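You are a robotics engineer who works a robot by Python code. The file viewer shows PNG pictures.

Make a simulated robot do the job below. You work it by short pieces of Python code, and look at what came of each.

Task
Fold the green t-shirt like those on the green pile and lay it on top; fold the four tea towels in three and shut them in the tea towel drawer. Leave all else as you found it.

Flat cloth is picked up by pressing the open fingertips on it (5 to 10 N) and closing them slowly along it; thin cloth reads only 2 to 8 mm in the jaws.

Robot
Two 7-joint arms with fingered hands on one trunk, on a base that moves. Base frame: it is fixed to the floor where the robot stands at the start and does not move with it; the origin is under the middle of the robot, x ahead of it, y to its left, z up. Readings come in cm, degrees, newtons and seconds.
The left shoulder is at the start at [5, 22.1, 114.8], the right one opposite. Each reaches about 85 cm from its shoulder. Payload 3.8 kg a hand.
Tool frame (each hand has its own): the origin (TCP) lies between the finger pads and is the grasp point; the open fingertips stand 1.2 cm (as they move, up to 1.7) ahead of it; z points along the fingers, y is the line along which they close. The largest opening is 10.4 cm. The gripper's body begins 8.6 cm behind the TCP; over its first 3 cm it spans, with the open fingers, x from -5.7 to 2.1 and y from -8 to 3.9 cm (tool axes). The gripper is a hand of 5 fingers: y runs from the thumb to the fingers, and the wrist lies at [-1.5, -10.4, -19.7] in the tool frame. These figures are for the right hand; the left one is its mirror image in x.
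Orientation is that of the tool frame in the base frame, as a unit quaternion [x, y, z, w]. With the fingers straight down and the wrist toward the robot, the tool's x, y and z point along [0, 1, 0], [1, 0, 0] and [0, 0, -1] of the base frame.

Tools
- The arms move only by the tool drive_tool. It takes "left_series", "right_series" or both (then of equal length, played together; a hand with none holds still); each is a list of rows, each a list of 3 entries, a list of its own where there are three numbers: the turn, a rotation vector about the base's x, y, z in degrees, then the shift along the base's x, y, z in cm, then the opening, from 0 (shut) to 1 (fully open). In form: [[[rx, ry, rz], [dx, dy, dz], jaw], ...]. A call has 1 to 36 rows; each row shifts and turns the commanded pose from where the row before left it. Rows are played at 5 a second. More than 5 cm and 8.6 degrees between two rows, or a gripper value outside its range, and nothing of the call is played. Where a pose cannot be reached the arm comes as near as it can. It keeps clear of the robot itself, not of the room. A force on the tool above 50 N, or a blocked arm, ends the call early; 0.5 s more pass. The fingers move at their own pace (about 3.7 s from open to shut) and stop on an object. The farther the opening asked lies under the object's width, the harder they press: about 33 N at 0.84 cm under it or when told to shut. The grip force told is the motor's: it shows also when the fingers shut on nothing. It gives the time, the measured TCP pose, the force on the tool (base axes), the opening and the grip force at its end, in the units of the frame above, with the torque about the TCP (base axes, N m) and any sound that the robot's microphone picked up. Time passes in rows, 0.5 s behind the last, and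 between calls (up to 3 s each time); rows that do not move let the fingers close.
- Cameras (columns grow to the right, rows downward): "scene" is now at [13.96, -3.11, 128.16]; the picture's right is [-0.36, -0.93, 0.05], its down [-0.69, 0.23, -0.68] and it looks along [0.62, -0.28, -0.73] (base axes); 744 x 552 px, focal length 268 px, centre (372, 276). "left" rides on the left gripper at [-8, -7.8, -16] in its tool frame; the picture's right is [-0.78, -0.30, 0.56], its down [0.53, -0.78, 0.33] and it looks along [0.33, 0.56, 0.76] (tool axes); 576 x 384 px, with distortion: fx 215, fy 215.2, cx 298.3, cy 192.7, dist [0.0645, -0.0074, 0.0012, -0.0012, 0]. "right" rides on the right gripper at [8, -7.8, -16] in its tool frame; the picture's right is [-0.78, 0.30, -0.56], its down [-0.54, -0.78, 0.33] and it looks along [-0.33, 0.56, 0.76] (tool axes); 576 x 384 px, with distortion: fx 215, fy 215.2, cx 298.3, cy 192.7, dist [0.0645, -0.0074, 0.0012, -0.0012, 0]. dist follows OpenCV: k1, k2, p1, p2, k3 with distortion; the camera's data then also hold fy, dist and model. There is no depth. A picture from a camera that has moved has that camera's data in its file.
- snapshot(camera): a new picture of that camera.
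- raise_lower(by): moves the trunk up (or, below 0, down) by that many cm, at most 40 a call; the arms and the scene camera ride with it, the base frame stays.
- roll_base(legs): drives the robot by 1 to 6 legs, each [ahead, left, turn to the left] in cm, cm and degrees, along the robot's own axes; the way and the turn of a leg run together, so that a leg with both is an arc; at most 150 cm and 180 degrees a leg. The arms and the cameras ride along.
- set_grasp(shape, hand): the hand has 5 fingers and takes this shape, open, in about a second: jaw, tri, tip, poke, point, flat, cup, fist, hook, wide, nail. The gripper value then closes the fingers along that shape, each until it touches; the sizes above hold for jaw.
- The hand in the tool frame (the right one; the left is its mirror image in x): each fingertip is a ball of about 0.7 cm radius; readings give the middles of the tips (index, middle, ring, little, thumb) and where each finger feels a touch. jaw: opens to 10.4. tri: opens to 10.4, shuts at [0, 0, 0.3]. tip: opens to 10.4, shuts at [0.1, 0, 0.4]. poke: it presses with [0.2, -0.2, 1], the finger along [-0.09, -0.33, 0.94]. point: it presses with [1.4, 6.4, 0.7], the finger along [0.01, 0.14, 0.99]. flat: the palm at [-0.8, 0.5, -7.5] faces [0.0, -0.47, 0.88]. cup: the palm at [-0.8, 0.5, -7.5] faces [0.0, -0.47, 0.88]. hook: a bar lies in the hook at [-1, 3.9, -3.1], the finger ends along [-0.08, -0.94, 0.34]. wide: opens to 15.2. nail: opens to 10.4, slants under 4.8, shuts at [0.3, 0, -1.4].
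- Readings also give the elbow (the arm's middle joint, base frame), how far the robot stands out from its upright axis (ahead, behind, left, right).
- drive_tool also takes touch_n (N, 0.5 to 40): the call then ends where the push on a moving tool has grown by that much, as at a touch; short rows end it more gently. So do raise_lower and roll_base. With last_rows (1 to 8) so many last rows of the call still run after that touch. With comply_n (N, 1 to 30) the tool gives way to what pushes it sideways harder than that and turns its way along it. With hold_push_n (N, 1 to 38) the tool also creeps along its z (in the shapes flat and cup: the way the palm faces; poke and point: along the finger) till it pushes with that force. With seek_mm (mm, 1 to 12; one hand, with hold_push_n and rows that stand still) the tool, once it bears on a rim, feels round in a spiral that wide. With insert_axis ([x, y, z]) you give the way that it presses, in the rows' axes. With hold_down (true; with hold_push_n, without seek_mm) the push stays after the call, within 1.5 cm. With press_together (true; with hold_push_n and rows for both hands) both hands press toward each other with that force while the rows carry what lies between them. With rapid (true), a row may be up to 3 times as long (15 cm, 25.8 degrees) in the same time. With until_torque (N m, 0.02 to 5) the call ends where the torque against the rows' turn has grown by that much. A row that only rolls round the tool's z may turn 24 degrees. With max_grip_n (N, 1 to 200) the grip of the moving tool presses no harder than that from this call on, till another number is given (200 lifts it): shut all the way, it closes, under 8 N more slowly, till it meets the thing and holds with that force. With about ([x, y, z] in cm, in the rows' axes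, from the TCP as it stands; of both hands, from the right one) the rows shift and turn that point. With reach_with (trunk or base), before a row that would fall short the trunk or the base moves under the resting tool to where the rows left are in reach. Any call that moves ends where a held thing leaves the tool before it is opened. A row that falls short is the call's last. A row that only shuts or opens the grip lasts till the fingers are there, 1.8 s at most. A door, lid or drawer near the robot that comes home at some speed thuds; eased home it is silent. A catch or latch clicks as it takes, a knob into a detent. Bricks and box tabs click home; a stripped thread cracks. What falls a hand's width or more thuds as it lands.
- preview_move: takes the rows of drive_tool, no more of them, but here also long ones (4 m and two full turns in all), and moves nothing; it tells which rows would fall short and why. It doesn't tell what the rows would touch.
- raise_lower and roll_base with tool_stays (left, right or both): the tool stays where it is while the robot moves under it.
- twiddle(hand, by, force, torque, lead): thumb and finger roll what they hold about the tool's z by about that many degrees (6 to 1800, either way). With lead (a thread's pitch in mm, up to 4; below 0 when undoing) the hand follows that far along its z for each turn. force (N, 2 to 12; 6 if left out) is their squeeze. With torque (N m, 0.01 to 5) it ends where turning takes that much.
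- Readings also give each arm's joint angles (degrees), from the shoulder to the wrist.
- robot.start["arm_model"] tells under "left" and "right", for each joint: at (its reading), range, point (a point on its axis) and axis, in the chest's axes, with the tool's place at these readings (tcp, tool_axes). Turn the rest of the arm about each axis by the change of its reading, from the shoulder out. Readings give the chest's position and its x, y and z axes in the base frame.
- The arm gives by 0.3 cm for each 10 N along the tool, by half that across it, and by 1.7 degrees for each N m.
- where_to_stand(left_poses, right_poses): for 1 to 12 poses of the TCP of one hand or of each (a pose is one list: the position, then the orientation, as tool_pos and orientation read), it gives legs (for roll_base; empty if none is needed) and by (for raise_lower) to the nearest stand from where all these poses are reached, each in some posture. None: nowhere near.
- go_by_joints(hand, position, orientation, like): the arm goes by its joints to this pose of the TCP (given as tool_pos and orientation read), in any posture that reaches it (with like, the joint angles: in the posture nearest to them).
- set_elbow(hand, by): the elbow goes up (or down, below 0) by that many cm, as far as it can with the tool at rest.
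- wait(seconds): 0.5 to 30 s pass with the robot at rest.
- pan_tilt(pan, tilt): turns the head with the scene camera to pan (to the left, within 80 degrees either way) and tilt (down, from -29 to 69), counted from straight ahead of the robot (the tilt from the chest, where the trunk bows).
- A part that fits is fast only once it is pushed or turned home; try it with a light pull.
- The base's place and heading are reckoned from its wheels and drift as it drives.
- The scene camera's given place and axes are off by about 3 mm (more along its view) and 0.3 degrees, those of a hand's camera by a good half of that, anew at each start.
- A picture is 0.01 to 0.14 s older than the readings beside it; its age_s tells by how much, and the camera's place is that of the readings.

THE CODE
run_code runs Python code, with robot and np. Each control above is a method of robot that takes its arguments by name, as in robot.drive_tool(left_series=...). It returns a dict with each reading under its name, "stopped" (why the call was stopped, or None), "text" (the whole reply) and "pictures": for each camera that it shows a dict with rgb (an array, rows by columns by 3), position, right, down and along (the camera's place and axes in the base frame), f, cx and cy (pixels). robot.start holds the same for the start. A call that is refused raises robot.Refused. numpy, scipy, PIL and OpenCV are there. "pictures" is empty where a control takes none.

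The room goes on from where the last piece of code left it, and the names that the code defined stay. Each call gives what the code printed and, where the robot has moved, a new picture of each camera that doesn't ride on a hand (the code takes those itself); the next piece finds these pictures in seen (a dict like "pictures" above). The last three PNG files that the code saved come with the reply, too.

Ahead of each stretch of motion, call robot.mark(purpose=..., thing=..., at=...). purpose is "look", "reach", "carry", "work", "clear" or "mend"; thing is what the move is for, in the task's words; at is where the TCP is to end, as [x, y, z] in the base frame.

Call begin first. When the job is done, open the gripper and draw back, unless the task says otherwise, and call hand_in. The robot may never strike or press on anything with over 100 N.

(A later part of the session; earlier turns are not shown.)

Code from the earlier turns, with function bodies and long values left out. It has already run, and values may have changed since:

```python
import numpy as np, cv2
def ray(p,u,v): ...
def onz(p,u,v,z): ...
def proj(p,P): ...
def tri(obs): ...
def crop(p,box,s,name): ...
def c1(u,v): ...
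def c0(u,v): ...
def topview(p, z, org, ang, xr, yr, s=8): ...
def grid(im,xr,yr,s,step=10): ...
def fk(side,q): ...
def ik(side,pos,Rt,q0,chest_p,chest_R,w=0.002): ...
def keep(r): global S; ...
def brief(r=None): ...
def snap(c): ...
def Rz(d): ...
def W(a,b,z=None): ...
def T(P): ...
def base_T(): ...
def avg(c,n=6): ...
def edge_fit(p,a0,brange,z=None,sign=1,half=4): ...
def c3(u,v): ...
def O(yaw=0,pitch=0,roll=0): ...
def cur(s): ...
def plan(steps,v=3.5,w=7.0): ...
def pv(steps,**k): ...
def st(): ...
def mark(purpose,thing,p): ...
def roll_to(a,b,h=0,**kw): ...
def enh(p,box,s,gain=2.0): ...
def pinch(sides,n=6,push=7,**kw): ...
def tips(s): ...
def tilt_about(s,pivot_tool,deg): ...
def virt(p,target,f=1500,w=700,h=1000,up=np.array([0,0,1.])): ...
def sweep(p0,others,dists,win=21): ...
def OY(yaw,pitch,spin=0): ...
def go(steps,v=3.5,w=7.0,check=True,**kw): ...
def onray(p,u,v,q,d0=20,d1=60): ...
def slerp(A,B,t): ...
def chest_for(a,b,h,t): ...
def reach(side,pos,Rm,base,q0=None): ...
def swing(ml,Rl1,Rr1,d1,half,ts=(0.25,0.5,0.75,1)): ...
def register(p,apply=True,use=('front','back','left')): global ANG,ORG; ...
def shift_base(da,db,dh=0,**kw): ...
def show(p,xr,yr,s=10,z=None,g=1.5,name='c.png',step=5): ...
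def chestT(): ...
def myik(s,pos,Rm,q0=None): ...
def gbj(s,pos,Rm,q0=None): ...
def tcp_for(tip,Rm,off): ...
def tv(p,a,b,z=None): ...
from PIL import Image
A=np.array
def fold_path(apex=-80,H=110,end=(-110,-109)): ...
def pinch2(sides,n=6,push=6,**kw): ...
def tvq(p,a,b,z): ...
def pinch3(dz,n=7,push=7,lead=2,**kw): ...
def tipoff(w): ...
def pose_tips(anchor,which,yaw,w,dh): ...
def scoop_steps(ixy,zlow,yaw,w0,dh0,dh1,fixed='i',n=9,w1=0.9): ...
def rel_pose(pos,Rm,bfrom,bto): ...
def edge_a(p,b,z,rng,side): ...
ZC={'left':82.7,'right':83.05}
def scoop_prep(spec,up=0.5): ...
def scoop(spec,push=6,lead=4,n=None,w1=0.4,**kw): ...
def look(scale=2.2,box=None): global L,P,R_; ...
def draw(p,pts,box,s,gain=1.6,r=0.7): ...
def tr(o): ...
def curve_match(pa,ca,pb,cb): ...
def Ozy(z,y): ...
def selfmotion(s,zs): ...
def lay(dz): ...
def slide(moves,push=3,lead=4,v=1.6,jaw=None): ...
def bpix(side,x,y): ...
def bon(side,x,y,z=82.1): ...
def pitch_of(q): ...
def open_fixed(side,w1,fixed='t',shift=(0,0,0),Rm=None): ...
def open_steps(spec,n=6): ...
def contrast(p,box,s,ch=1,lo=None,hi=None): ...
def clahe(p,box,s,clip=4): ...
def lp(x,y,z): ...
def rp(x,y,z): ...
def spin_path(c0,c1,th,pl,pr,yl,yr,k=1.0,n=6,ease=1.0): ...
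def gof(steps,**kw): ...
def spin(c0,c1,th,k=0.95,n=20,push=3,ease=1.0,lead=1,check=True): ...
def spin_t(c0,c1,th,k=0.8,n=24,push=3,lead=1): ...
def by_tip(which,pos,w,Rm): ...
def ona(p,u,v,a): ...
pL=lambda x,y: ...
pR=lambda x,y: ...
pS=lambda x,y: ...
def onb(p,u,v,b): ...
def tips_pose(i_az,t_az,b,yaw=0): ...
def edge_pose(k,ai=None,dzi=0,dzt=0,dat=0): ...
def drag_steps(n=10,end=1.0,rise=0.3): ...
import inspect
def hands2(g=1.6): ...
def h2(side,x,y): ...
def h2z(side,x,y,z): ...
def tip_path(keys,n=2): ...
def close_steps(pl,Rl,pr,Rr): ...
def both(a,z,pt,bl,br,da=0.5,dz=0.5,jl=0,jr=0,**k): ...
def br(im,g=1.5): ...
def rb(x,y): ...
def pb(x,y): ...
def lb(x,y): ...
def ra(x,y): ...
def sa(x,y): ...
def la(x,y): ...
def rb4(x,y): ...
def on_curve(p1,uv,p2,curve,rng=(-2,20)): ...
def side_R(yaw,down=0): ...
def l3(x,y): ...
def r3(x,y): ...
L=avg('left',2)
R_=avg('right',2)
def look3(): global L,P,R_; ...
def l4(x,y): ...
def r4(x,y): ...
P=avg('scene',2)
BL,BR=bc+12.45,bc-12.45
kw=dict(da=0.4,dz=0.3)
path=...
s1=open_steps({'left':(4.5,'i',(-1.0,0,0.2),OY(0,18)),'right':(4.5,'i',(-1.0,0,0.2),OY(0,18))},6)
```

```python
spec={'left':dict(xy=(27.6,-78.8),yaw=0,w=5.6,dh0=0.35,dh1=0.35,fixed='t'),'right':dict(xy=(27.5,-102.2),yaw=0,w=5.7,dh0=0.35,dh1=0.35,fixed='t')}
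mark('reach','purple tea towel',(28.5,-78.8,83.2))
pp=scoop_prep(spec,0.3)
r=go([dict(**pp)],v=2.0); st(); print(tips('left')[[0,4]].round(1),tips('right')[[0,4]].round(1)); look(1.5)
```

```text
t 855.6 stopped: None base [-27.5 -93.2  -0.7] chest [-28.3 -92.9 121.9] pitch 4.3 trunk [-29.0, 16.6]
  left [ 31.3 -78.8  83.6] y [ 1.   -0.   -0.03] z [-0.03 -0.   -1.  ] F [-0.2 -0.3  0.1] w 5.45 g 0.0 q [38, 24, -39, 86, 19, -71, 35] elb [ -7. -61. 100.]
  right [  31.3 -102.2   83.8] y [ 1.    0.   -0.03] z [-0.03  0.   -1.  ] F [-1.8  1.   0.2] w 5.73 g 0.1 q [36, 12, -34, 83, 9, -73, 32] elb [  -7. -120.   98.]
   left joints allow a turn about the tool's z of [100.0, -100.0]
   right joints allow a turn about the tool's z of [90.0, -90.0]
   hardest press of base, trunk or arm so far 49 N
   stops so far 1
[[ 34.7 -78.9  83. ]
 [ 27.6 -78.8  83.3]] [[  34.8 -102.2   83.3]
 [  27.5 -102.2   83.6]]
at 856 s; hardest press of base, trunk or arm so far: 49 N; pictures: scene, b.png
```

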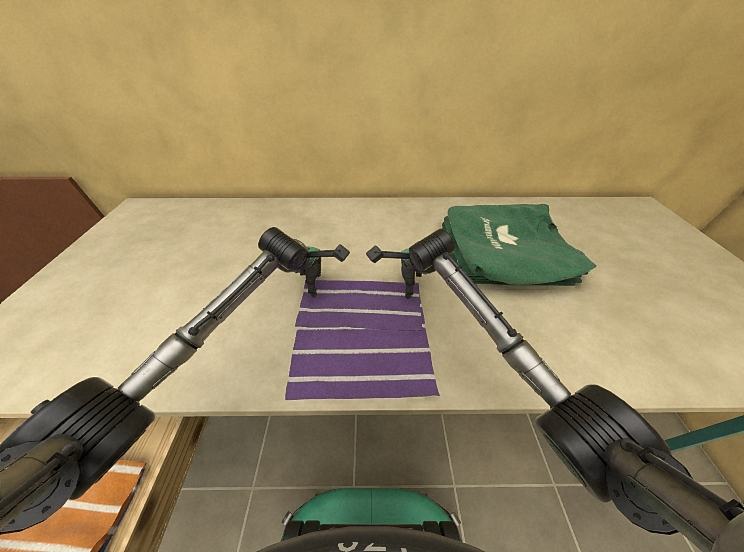

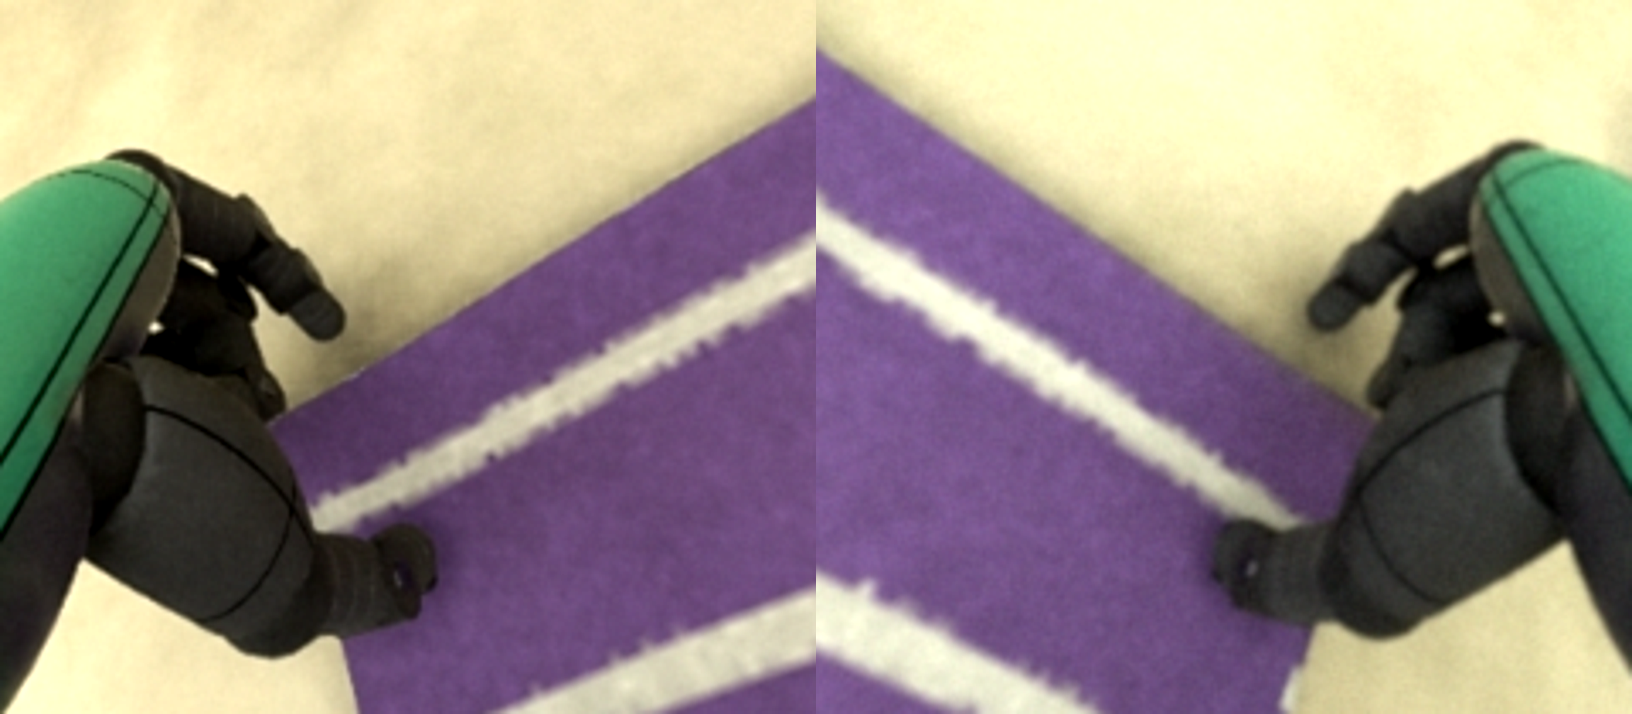

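```python
r=scoop(spec,push=6,n=13,lead=3); st(); print(tips('left')[[0,4]].round(1),tips('right')[[0,4]].round(1)); look(1.5)
```

```text
t 859.7 stopped: None base [-27.6 -93.2  -0.7] chest [-28.5 -92.9 121.9] pitch 4.2 trunk [-29.0, 16.6]
  left [ 28.6 -78.9  82.7] y [ 1.    0.   -0.08] z [-0.08 -0.   -1.  ] F [ 1.4 -0.6  4.9] w 1.11 g 33.2 q [36, 25, -38, 89, 20, -74, 36] elb [ -8. -60. 100.]
  right [  28.7 -102.2   83.3] y [ 1.    0.   -0.08] z [-0.08  0.   -1.  ] F [0.5 1.2 7.2] w 0.92 g 27.9 q [34, 13, -33, 87, 10, -77, 32] elb [  -8. -120.   98.]
   left_mean force [1.34, -0.38, 5.81]
   left_touch [[-0.37, 0.85, 0.98], None, None, None, None]
   right_mean force [0.93, 0.93, 7.16]
   right_touch [[0.48, 0.91, 1.13], None, None, None, None]
   left joints allow a turn about the tool's z of [100.0, -100.0]
   right joints allow a turn about the tool's z of [90.0, -100.0]
   hardest press of base, trunk or arm so far 49 N
   stops so far 1
[[ 29.4 -78.8  82.4]
 [ 28.  -78.9  82.8]] [[  29.5 -102.    83.1]
 [  28.1 -102.2   83.3]]
at 860 s; hardest press of base, trunk or arm so far: 49 N; pictures: scene, b.png
```

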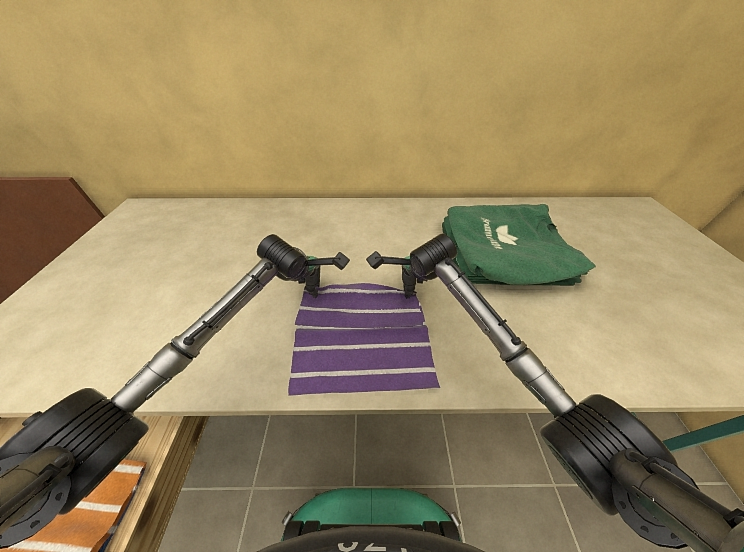

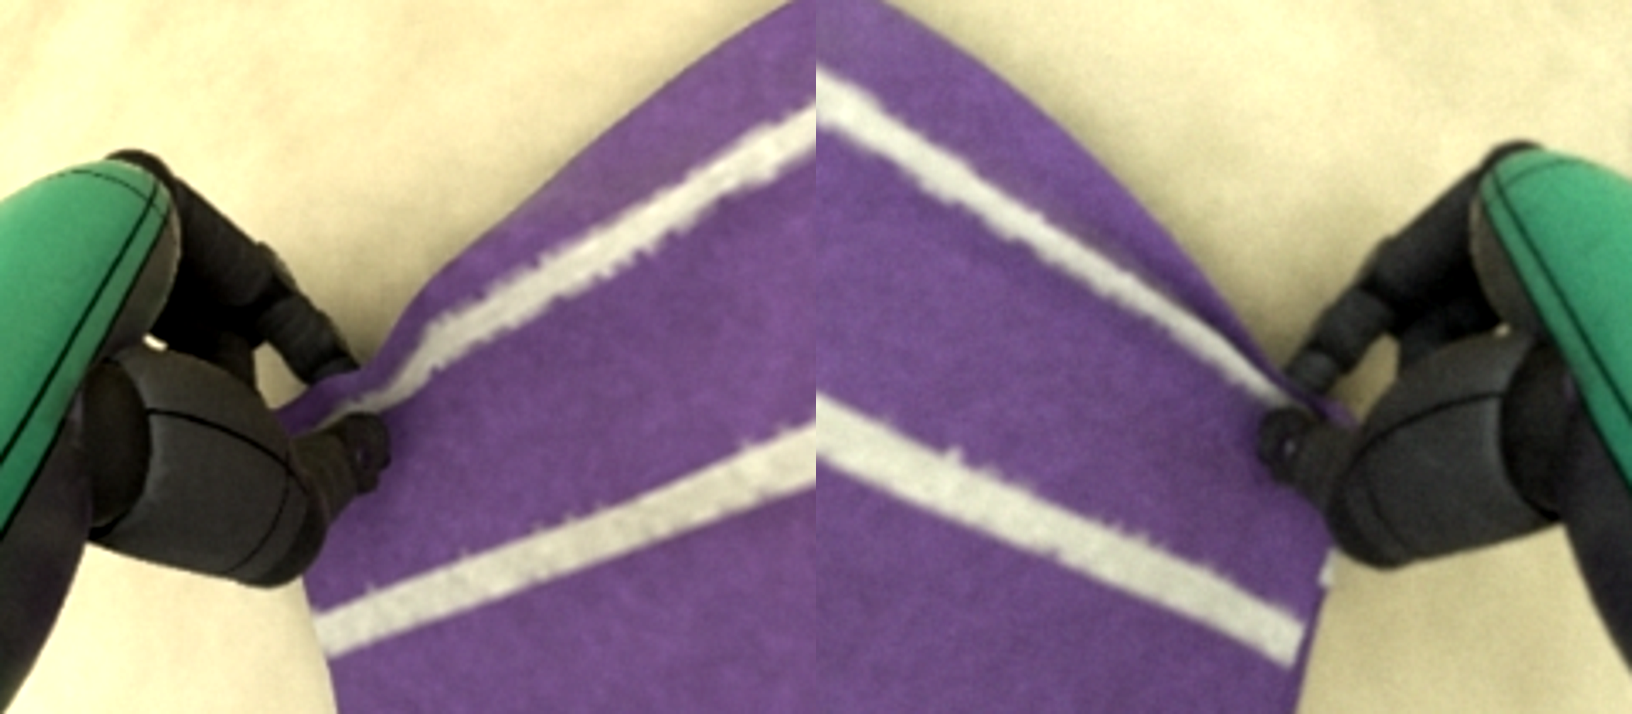

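```python
mark('work','purple tea towel',(23,-78.7,93.5))
BL,BR=-78.7,-102.3
r=go([both(28,86.5,2,BL,BR,da=0.2,dz=0.5),both(26,90.5,10,BL,BR,da=0.3,dz=0.5),both(22.5,93.5,16,BL,BR,da=0.4,dz=0.5)],v=1.6); st(); look(1.5); hands2(1.5); show(P,(-4,44),(-115,-68),18,z=82.0,g=1.4)
```

```text
t 862.1 stopped: None base [-27.6 -93.2  -0.7] chest [-28.3 -92.9 121.9] pitch 4.3 trunk [-29.0, 16.6]
  left [ 22.5 -78.6  93.1] y [0.96 0.   0.26] z [ 0.26  0.   -0.96] F [ 0.1  0.  -0.5] w 1.04 g 32.9 q [22, 37, -34, 124, 5, -76, 48] elb [-14. -54.  99.]
  right [  22.8 -102.4   93.5] y [ 0.96 -0.01  0.27] z [ 0.27 -0.   -0.96] F [-0.9  0.8 -0.9] w 0.76 g 27.9 q [21, 22, -34, 121, -4, -80, 40] elb [ -14. -124.   96.]
   left joints allow a turn about the tool's z of [230.0, -80.0]
   right joints allow a turn about the tool's z of [80.0, -240.0]
   hardest press of base, trunk or arm so far 49 N
   stops so far 1
at 862 s; hardest press of base, trunk or arm so far: 49 N; pictures: scene, b.png, c.png
```

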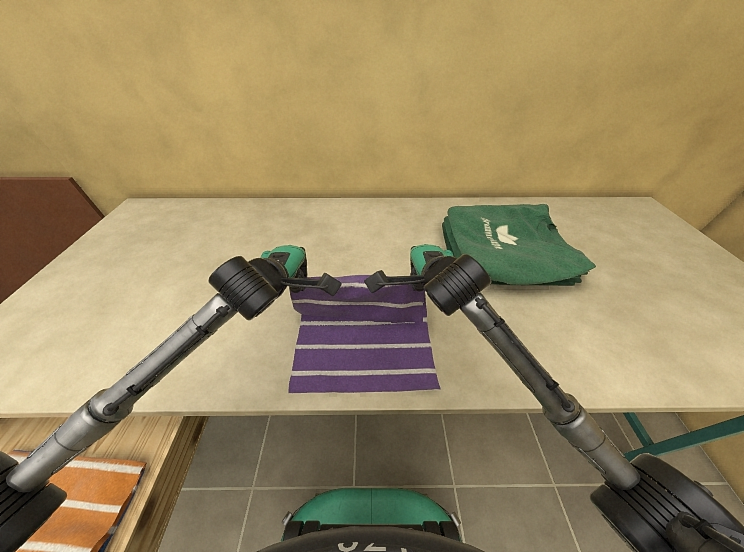

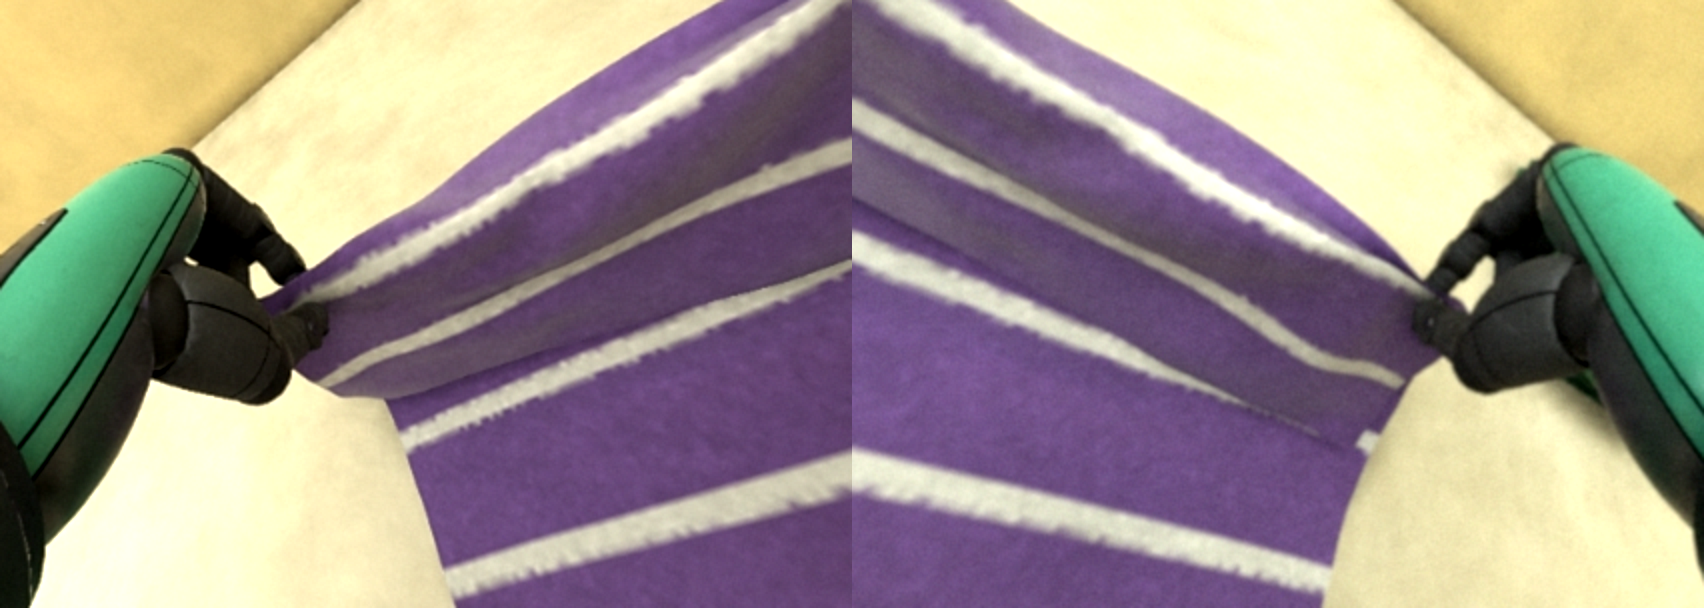

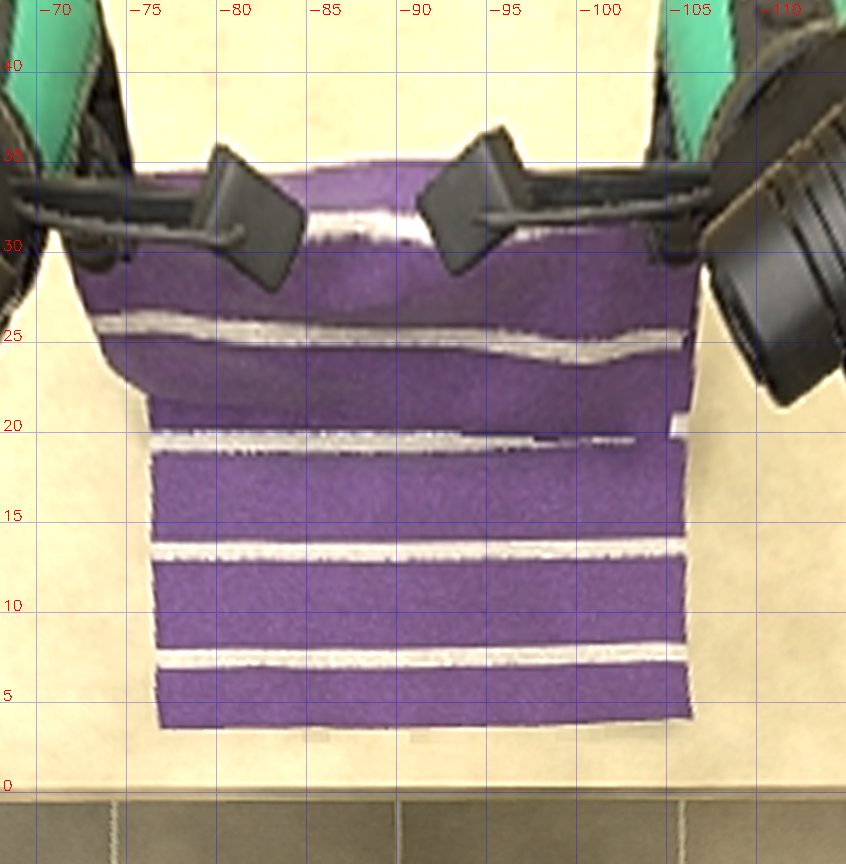

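```python
BL,BR=-78.8,-102.9
mark('work','purple tea towel',(8.3,BL,85.4))
r=go([both(21,93.5,24,BL+0.1,BR+0.1,da=0.5,dz=0.5)],v=1.2)
r=shift_base(-6.5,0); st()
r=go([both(11.3,90.3,28,BL-0.1,BR-0.1,da=0.7,dz=0.5),both(8.6,85.6,31,BL-0.2,BR-0.2,da=0.8,dz=0.6)],v=1.4); st(); look(1.5); hands2(1.5); show(P,(-4,30),(-115,-68),18,z=82.0,g=1.4)
```

```text
t 865.1 stopped: None base [-33.8 -92.6  -0.6] chest [-34.8 -92.9 121.9] pitch 4.3 trunk [-29.0, 16.6]
  left [ 14.4 -78.8  93.4] y [ 0.91 -0.01  0.41] z [ 0.41  0.   -0.91] F [-0.1  0.2 -0.9] w 0.98 g 33.5 q [15, 41, -35, 130, -6, -69, 54] elb [-24. -53.  99.]
  right [  15.  -102.8   94. ] y [0.91 0.01 0.41] z [ 0.41  0.   -0.91] F [-1.   0.8 -1. ] w 0.74 g 27.5 q [14, 26, -35, 127, -13, -72, 44] elb [ -24. -126.   95.]
   hardest press of base, trunk or arm so far 49 N
   stops so far 1
t 867.2 stopped: None base [-33.8 -92.6  -0.6] chest [-34.9 -92.9 121.9] pitch 4.2 trunk [-29.0, 16.6]
  left [  8.5 -79.1  85.6] y [0.86 0.   0.51] z [ 0.51 -0.   -0.86] F [ 0.  -0.3 -0.5] w 0.97 g 32.7 q [-4, 43, -40, 128, -36, -56, 72] elb [-32. -52.  99.]
  right [   9.3 -103.1   86.2] y [0.86 0.   0.52] z [ 0.52  0.   -0.86] F [-1.3  1.3 -0.5] w 0.74 g 28.2 q [-4, 30, -38, 126, -38, -56, 61] elb [ -33. -128.   95.]
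   left joints allow a turn about the tool's z of [310.0, -80.0]
   right joints allow a turn about the tool's z of [50.0, -310.0]
   hardest press of base, trunk or arm so far 49 N
   stops so far 1
at 868 s; hardest press of base, trunk or arm so far: 49 N; pictures: scene, b.png, c.png
```

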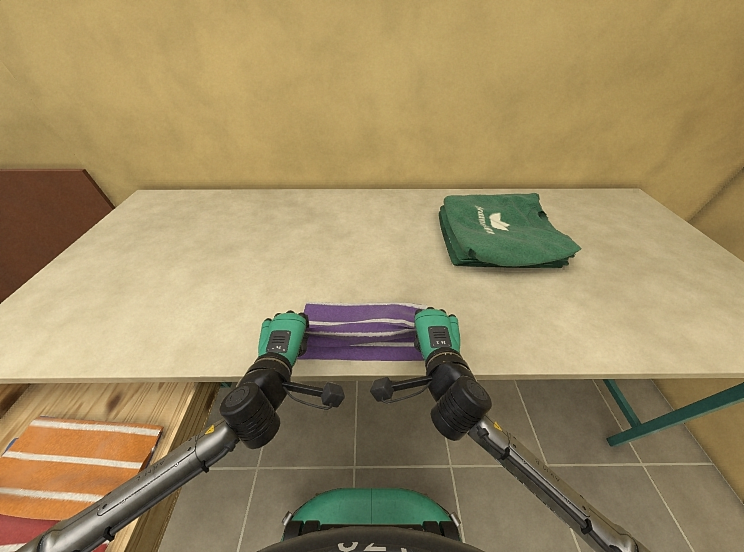

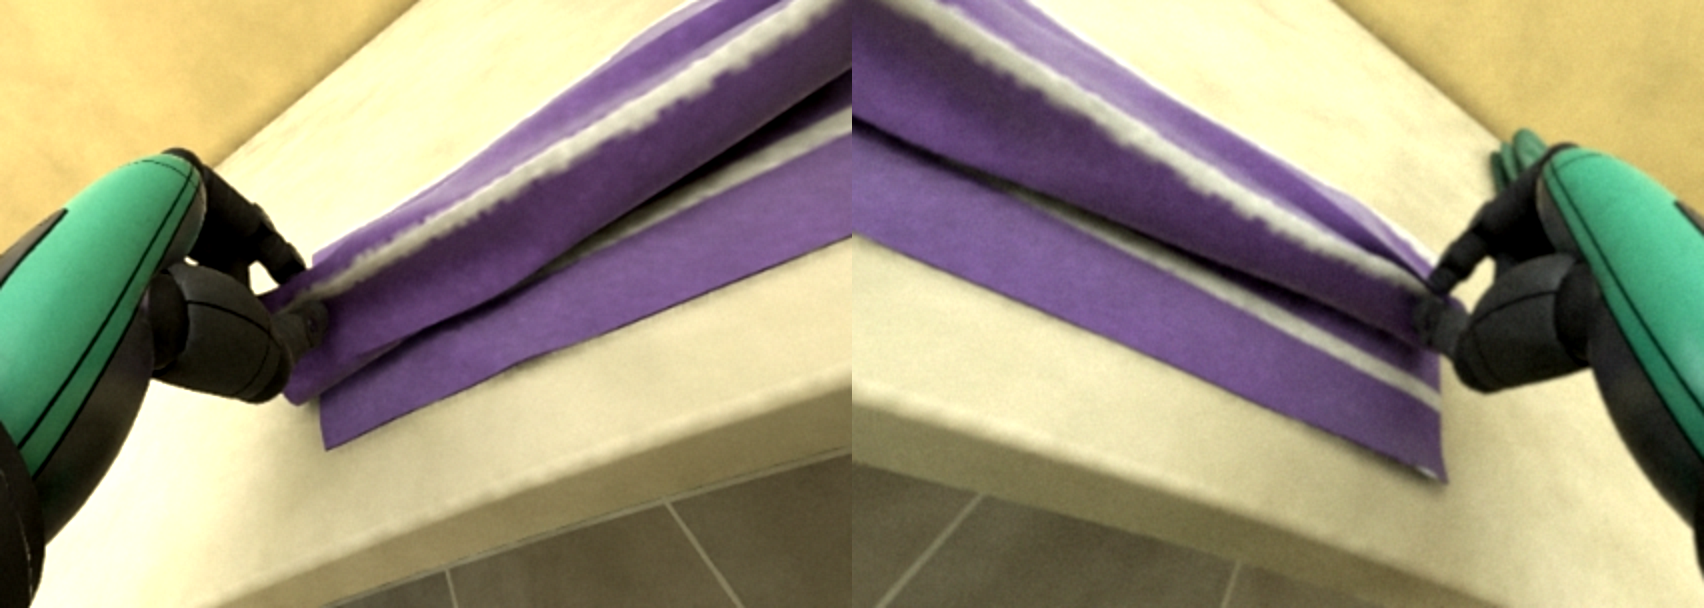

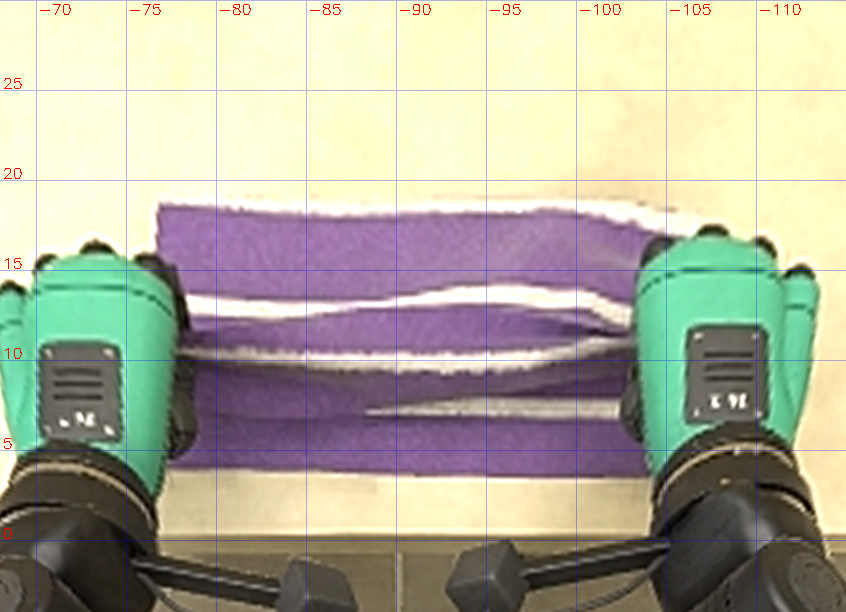

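```python
print(reach('left',A([8.5,-79,85.6]),OY(0,31),(-60,-92,0,6),S['left_joint angles']),reach('left',A([0.5,-79,82]),OY(0,40),(-60,-92,0,6),S['left_joint angles']))
mark('work','purple tea towel',(8.5,-79.1,85.6))
r=roll_to(-60,-91.5,0,tool_stays='both'); st(); look(1.5); hands2(1.5); show(P,(-4,30),(-115,-68),18,z=82.0,g=1.4)
```

```text
([39, 21, -43, 76, -16, -39, 58], np.float64(0.0), [-39.0, -61.0, 99.0], [-11.0, -78.0, 97.0]) ([20, 25, -41, 90, -45, -37, 80], np.float64(0.0), [-47.0, -59.0, 95.0], [-20.0, -77.0, 90.0])
t 873.7 stopped: None base [-60.9 -92.3   0.1] chest [-61.6 -92.  121.9] pitch 4.3 trunk [-29.0, 16.6]
  left [  8.  -79.1  85.6] y [0.86 0.   0.51] z [ 0.51 -0.   -0.86] F [ 0.1 -0.2 -0.4] w 0.97 g 32.5 q [38, 19, -42, 74, -16, -38, 58] elb [-40. -62.  99.]
  right [   8.8 -103.2   86.2] y [0.86 0.   0.51] z [ 0.51  0.   -0.86] F [-1.2  1.6 -0.9] w 0.59 g 28.2 q [38, 14, -37, 72, -17, -37, 52] elb [ -40. -119.   99.]
   hardest press of base, trunk or arm so far 49 N
   stops so far 1
at 874 s; hardest press of base, trunk or arm so far: 49 N; pictures: scene, b.png, c.png
```

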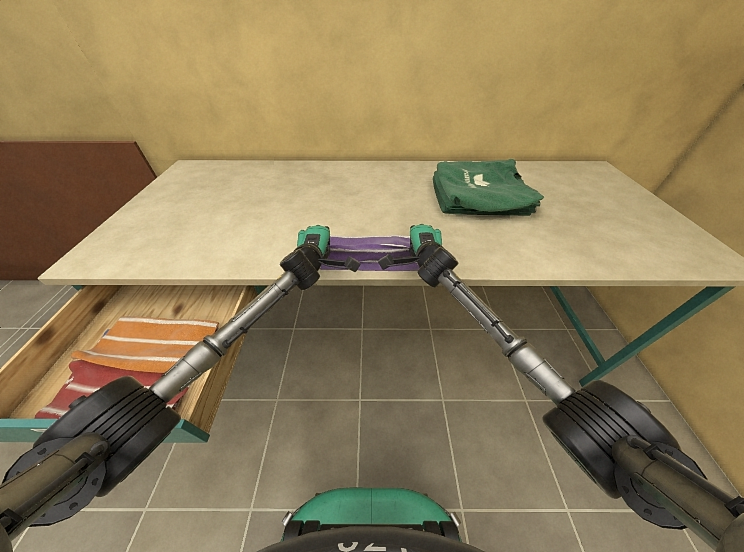

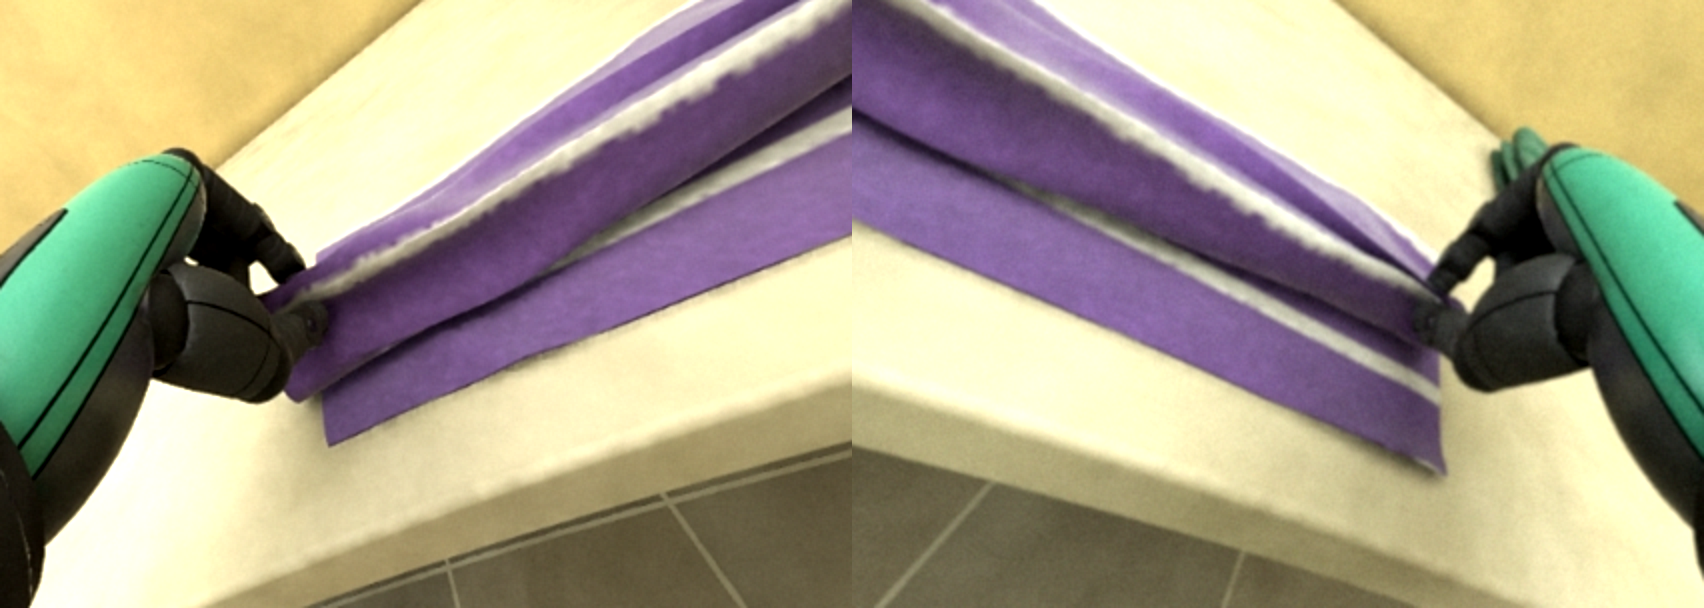

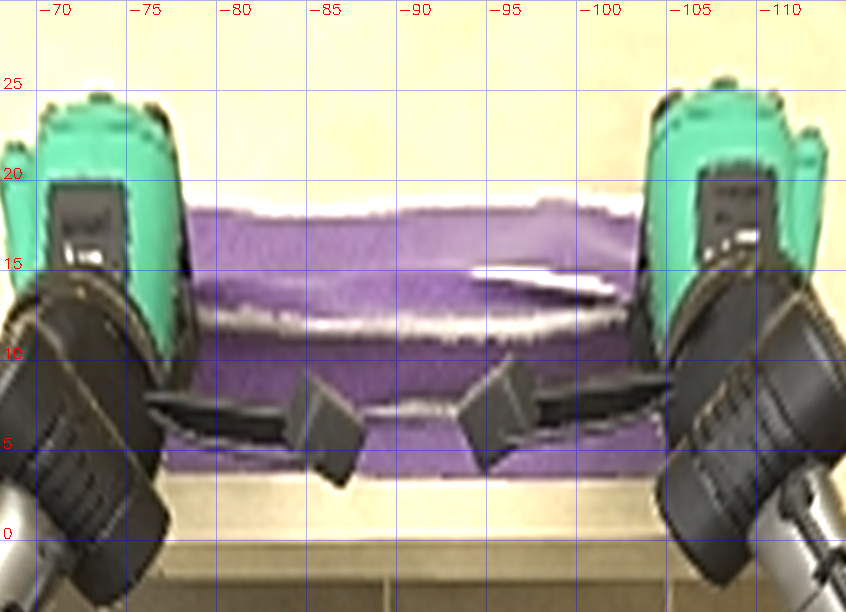

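```python
print('L edge',[h2z('l',*p,81.5) for p in ((230,590),(500,490),(840,372))],[h2z('l',*p,79) for p in ((330,600),(660,492),(840,440))],'corner',h2z('l',329,446,81.9))
print('R edge',[h2z('r',*p,81.5) for p in ((860,393),(1200,482),(1560,590))],[h2z('r',*p,79) for p in ((860,448),(1240,550),(1420,603))],'corner',h2z('r',1447,477,81.9))
print(tips('left')[[0,4]].round(1),tips('right')[[0,4]].round(1))
mark('clear','purple tea towel',(4,-79.2,84))
keys=[dict(l=((8.8,85.7),(5.2,84.5),-79.2),r=((9.6,86.3),(6.0,85.1),-103.1),n=4),
      dict(l=((8.0,85.2),(2.0,83.8),-79.3),r=((8.8,85.8),(2.8,84.4),-103.0),n=4),
      dict(l=((6.3,84.6),(0.0,83.0),-79.4),r=((7.1,85.2),(0.8,83.6),-102.9),n=2)]
r=go(tip_path(keys)); st(); look(1.5); hands2(1.5)
```

```text
L edge [array([  0.8, -72.4,  81.5]), array([  0.9, -83.2,  81.5]), array([  1.1, -91.3,  81.5])] [array([  0.8, -75.1,  79. ]), array([  1. , -86.7,  79. ]), array([  1.1, -90.8,  79. ])] corner [  4.2 -77.4  81.9]
R edge [array([  1.4, -90.6,  81.5]), array([  1.7, -97.9,  81.5]), array([   2.5, -113.3,   81.5])] [array([  1.6, -90.8,  79. ]), array([   1.6, -100.5,   79. ]), array([   1.7, -107.9,   79. ])] corner [   4.7 -107.    81.9]
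[[  8.9 -79.2  85.9]
 [  7.6 -79.1  85.4]] [[   9.7 -103.    86.4]
 [   8.3 -103.1   85.9]]
t 876.3 stopped: None base [-60.9 -92.3   0.1] chest [-61.6 -92.  121.9] pitch 4.3 trunk [-29.0, 16.6]
  left [  3.  -79.4  84.1] y [ 0.96 -0.    0.27] z [ 0.27  0.   -0.96] F [-0.   0.3 -0.6] w 4.89 g 0.0 q [39, 23, -44, 82, 4, -54, 46] elb [-40. -60. 100.]
  right [   3.9 -102.9   84.7] y [0.96 0.   0.26] z [ 0.26 -0.   -0.96] F [-1.   1.1 -1.2] w 4.72 g 0.0 q [38, 17, -39, 80, 1, -55, 41] elb [ -40. -121.   99.]
   left joints allow a turn about the tool's z of [100.0, -100.0]
   right joints allow a turn about the tool's z of [90.0, -100.0]
   hardest press of base, trunk or arm so far 49 N
   stops so far 1
at 876 s; hardest press of base, trunk or arm so far: 49 N; pictures: scene, b.png
```

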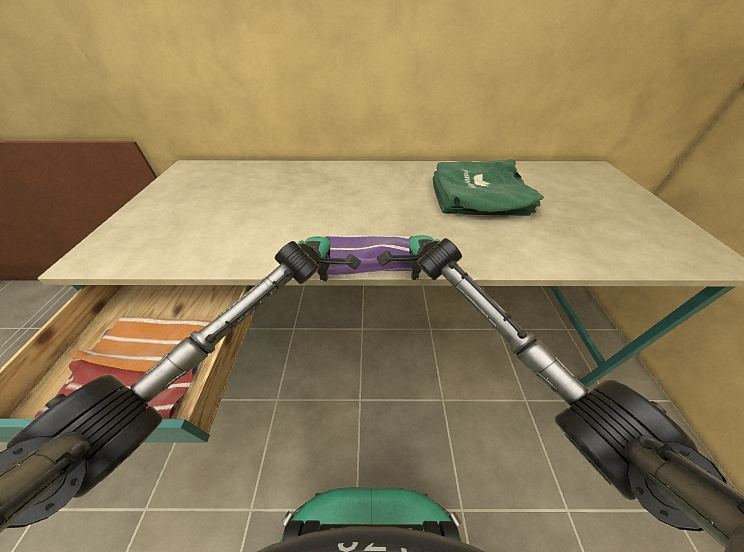

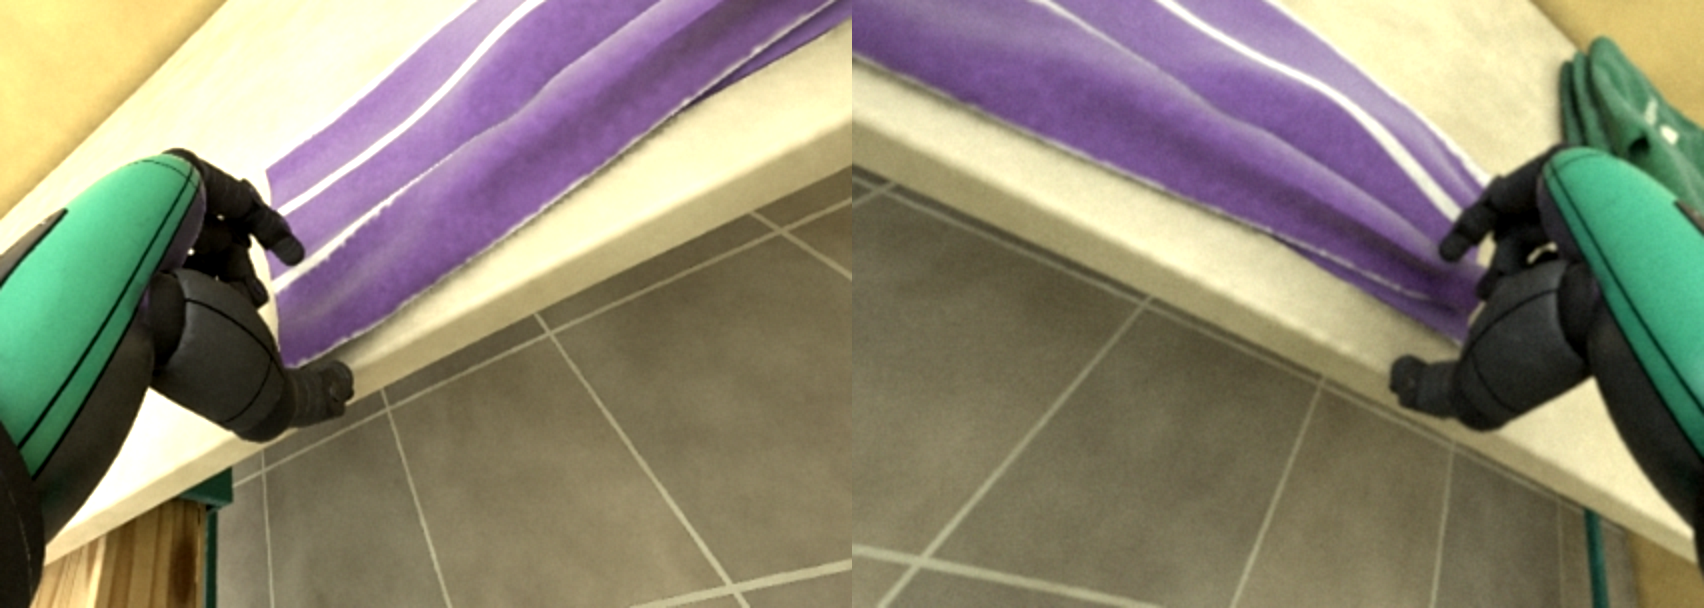

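```python
show(P,(-4,26),(-112,-70),24,z=82.4,g=1.5)
print('L F1',[h2z('l',285,367,z) for z in (82.2,82.8)],[h2z('l',500,240,z) for z in (82.2,82.8)],'s28',h2z('l',275,290,82.7),h2z('l',400,193,82.9),'s22',h2z('l',285,208,82.6),'F2',h2z('l',268,172,82.8))
print('R F1',[h2z('r',1440,303,z) for z in (82.5,83.3)],[h2z('r',1200,208,z) for z in (82.2,82.8)],'bottom',h2z('r',1465,345,81.9),h2z('r',1280,240,81.9),'pleat',h2z('r',1380,222,83.5),'s22',h2z('r',1450,215,83),'F2',h2z('r',1470,165,82.8))
Image.fromarray(np.concatenate([enh(L,(260,130,400,270),5.6,1.6),enh(R_,(190,130,330,270),5.6,1.6)],1)).save('a.png')
```

```text
L F1 [array([  2.2, -76.3,  82.2]), array([  1.8, -76.8,  82.8])] [array([  2.5, -87.4,  82.2]), array([  2.1, -87.4,  82.8])] s28 [  6.4 -76.7  82.7] [  7.2 -85.   82.9] s22 [ 12.3 -78.2  82.6] F2 [ 16.8 -77.4  82.8]
R F1 [array([   5.9, -104.2,   82.5]), array([   5.2, -103.7,   83.3])] [array([  4. , -92.7,  82.2]), array([  3.5, -92.7,  82.8])] bottom [   4.9 -106.5   81.9] [  4.8 -95.8  81.9] pleat [  7.5 -99.3  83.5] s22 [  11.9 -103.4   83. ] F2 [  18.6 -104.2   82.8]
at 876 s; hardest press of base, trunk or arm so far: 49 N; pictures: c.png, a.png
```

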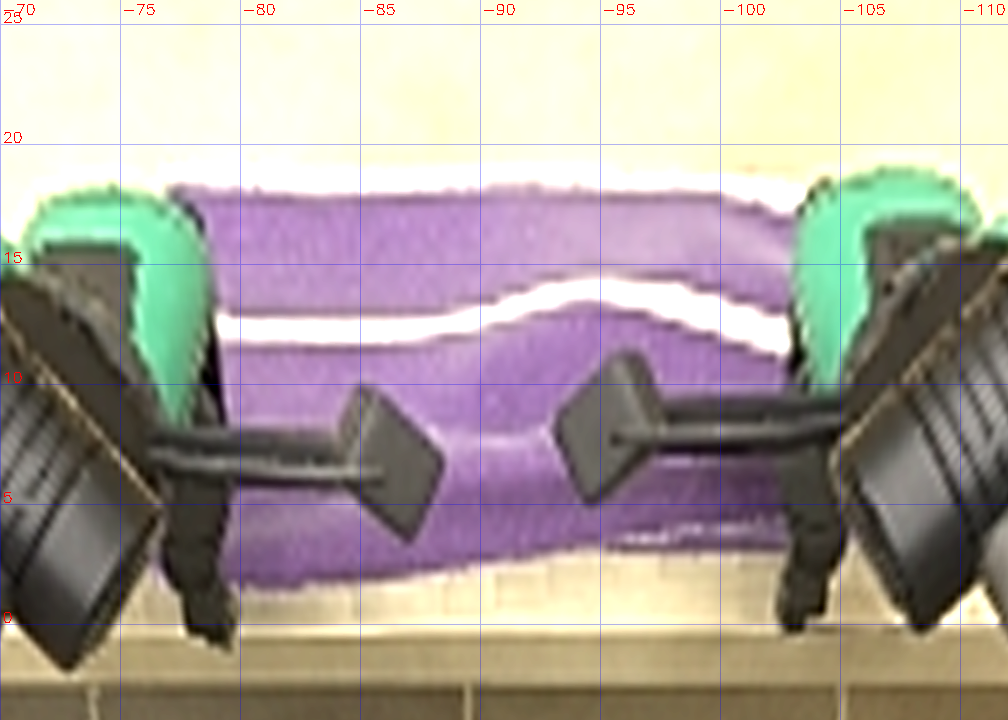

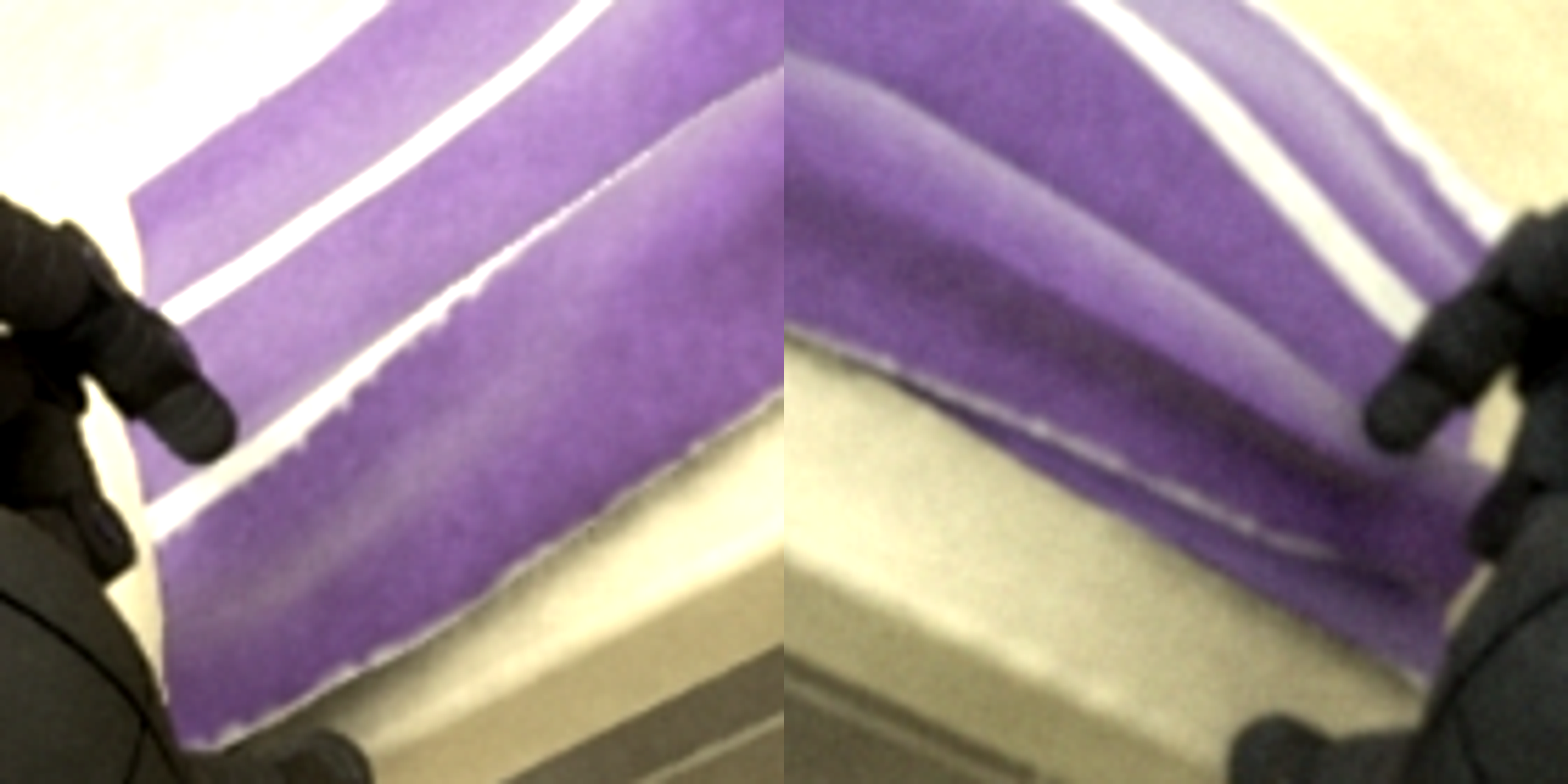

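```python
mark('reach','purple tea towel',(3.3,-79.9,81.6))
keys=[dict(l=((6.7,84.4),(-0.3,82.6),-79.7),r=((9.4,85.3),(0.6,83.4),-102.7),n=2),
      dict(l=((6.7,83.8),(-0.4,81.8),-79.9),r=((9.4,83.9),(0.4,82.3),-102.6),n=2),
      dict(l=((6.7,83.0),(-0.5,80.9),-80.0),r=((7.6,83.7),(0.3,81.6),-102.6),n=2),
      dict(l=((6.7,82.15),(-0.45,80.05),-80.0),r=((7.2,82.85),(0.25,80.8),-102.6),n=2)]
r=go(tip_path(keys),touch_n=8); st(); print(tips('left')[[0,4]].round(1),tips('right')[[0,4]].round(1)); look(1.5)
```

```text
STOPPED stopped in row 7 (right hand): the force on the tool changed by as much as was asked; the commanded pose now lies on the row's line, as far along as the tool got
t 878.4 stopped: stopped in row 7 (right hand): the force on the tool changed by as much as was asked; the commanded pose now lies on the row's line, as far along as the tool got base [-60.8 -92.3   0.1] chest [-61.6 -92.  121.9] pitch 4.3 trunk [-29.0, 16.6]
  left [  3.2 -80.   82.4] y [ 0.96 -0.    0.29] z [ 0.29  0.   -0.96] F [ 0.  -0.1 -0.6] w 5.87 g 0.0 q [38, 21, -45, 80, 0, -50, 49] elb [-41. -61.  99.]
  right [   4.1 -102.7   83.1] y [ 0.97 -0.    0.25] z [ 0.25 -0.   -0.97] F [-0.6  1.  -0.8] w 6.29 g 0.0 q [38, 16, -39, 77, 0, -53, 42] elb [ -40. -120.   99.]
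   left joints allow a turn about the tool's z of [100.0, -100.0]
   right joints allow a turn about the tool's z of [80.0, -90.0]
   hardest press of base, trunk or arm so far 49 N
   stops so far 1
   stopped in row 7 (right hand) the force on the tool changed by as much as was asked; the commanded pose now lies on the row's line, as far along as the tool got
[[  6.8 -80.   83.1]
 [ -0.3 -80.   81. ]] [[   7.8 -102.6   83.7]
 [   0.3 -102.7   81.7]]
at 878 s; hardest press of base, trunk or arm so far: 49 N; pictures: scene, b.png
```

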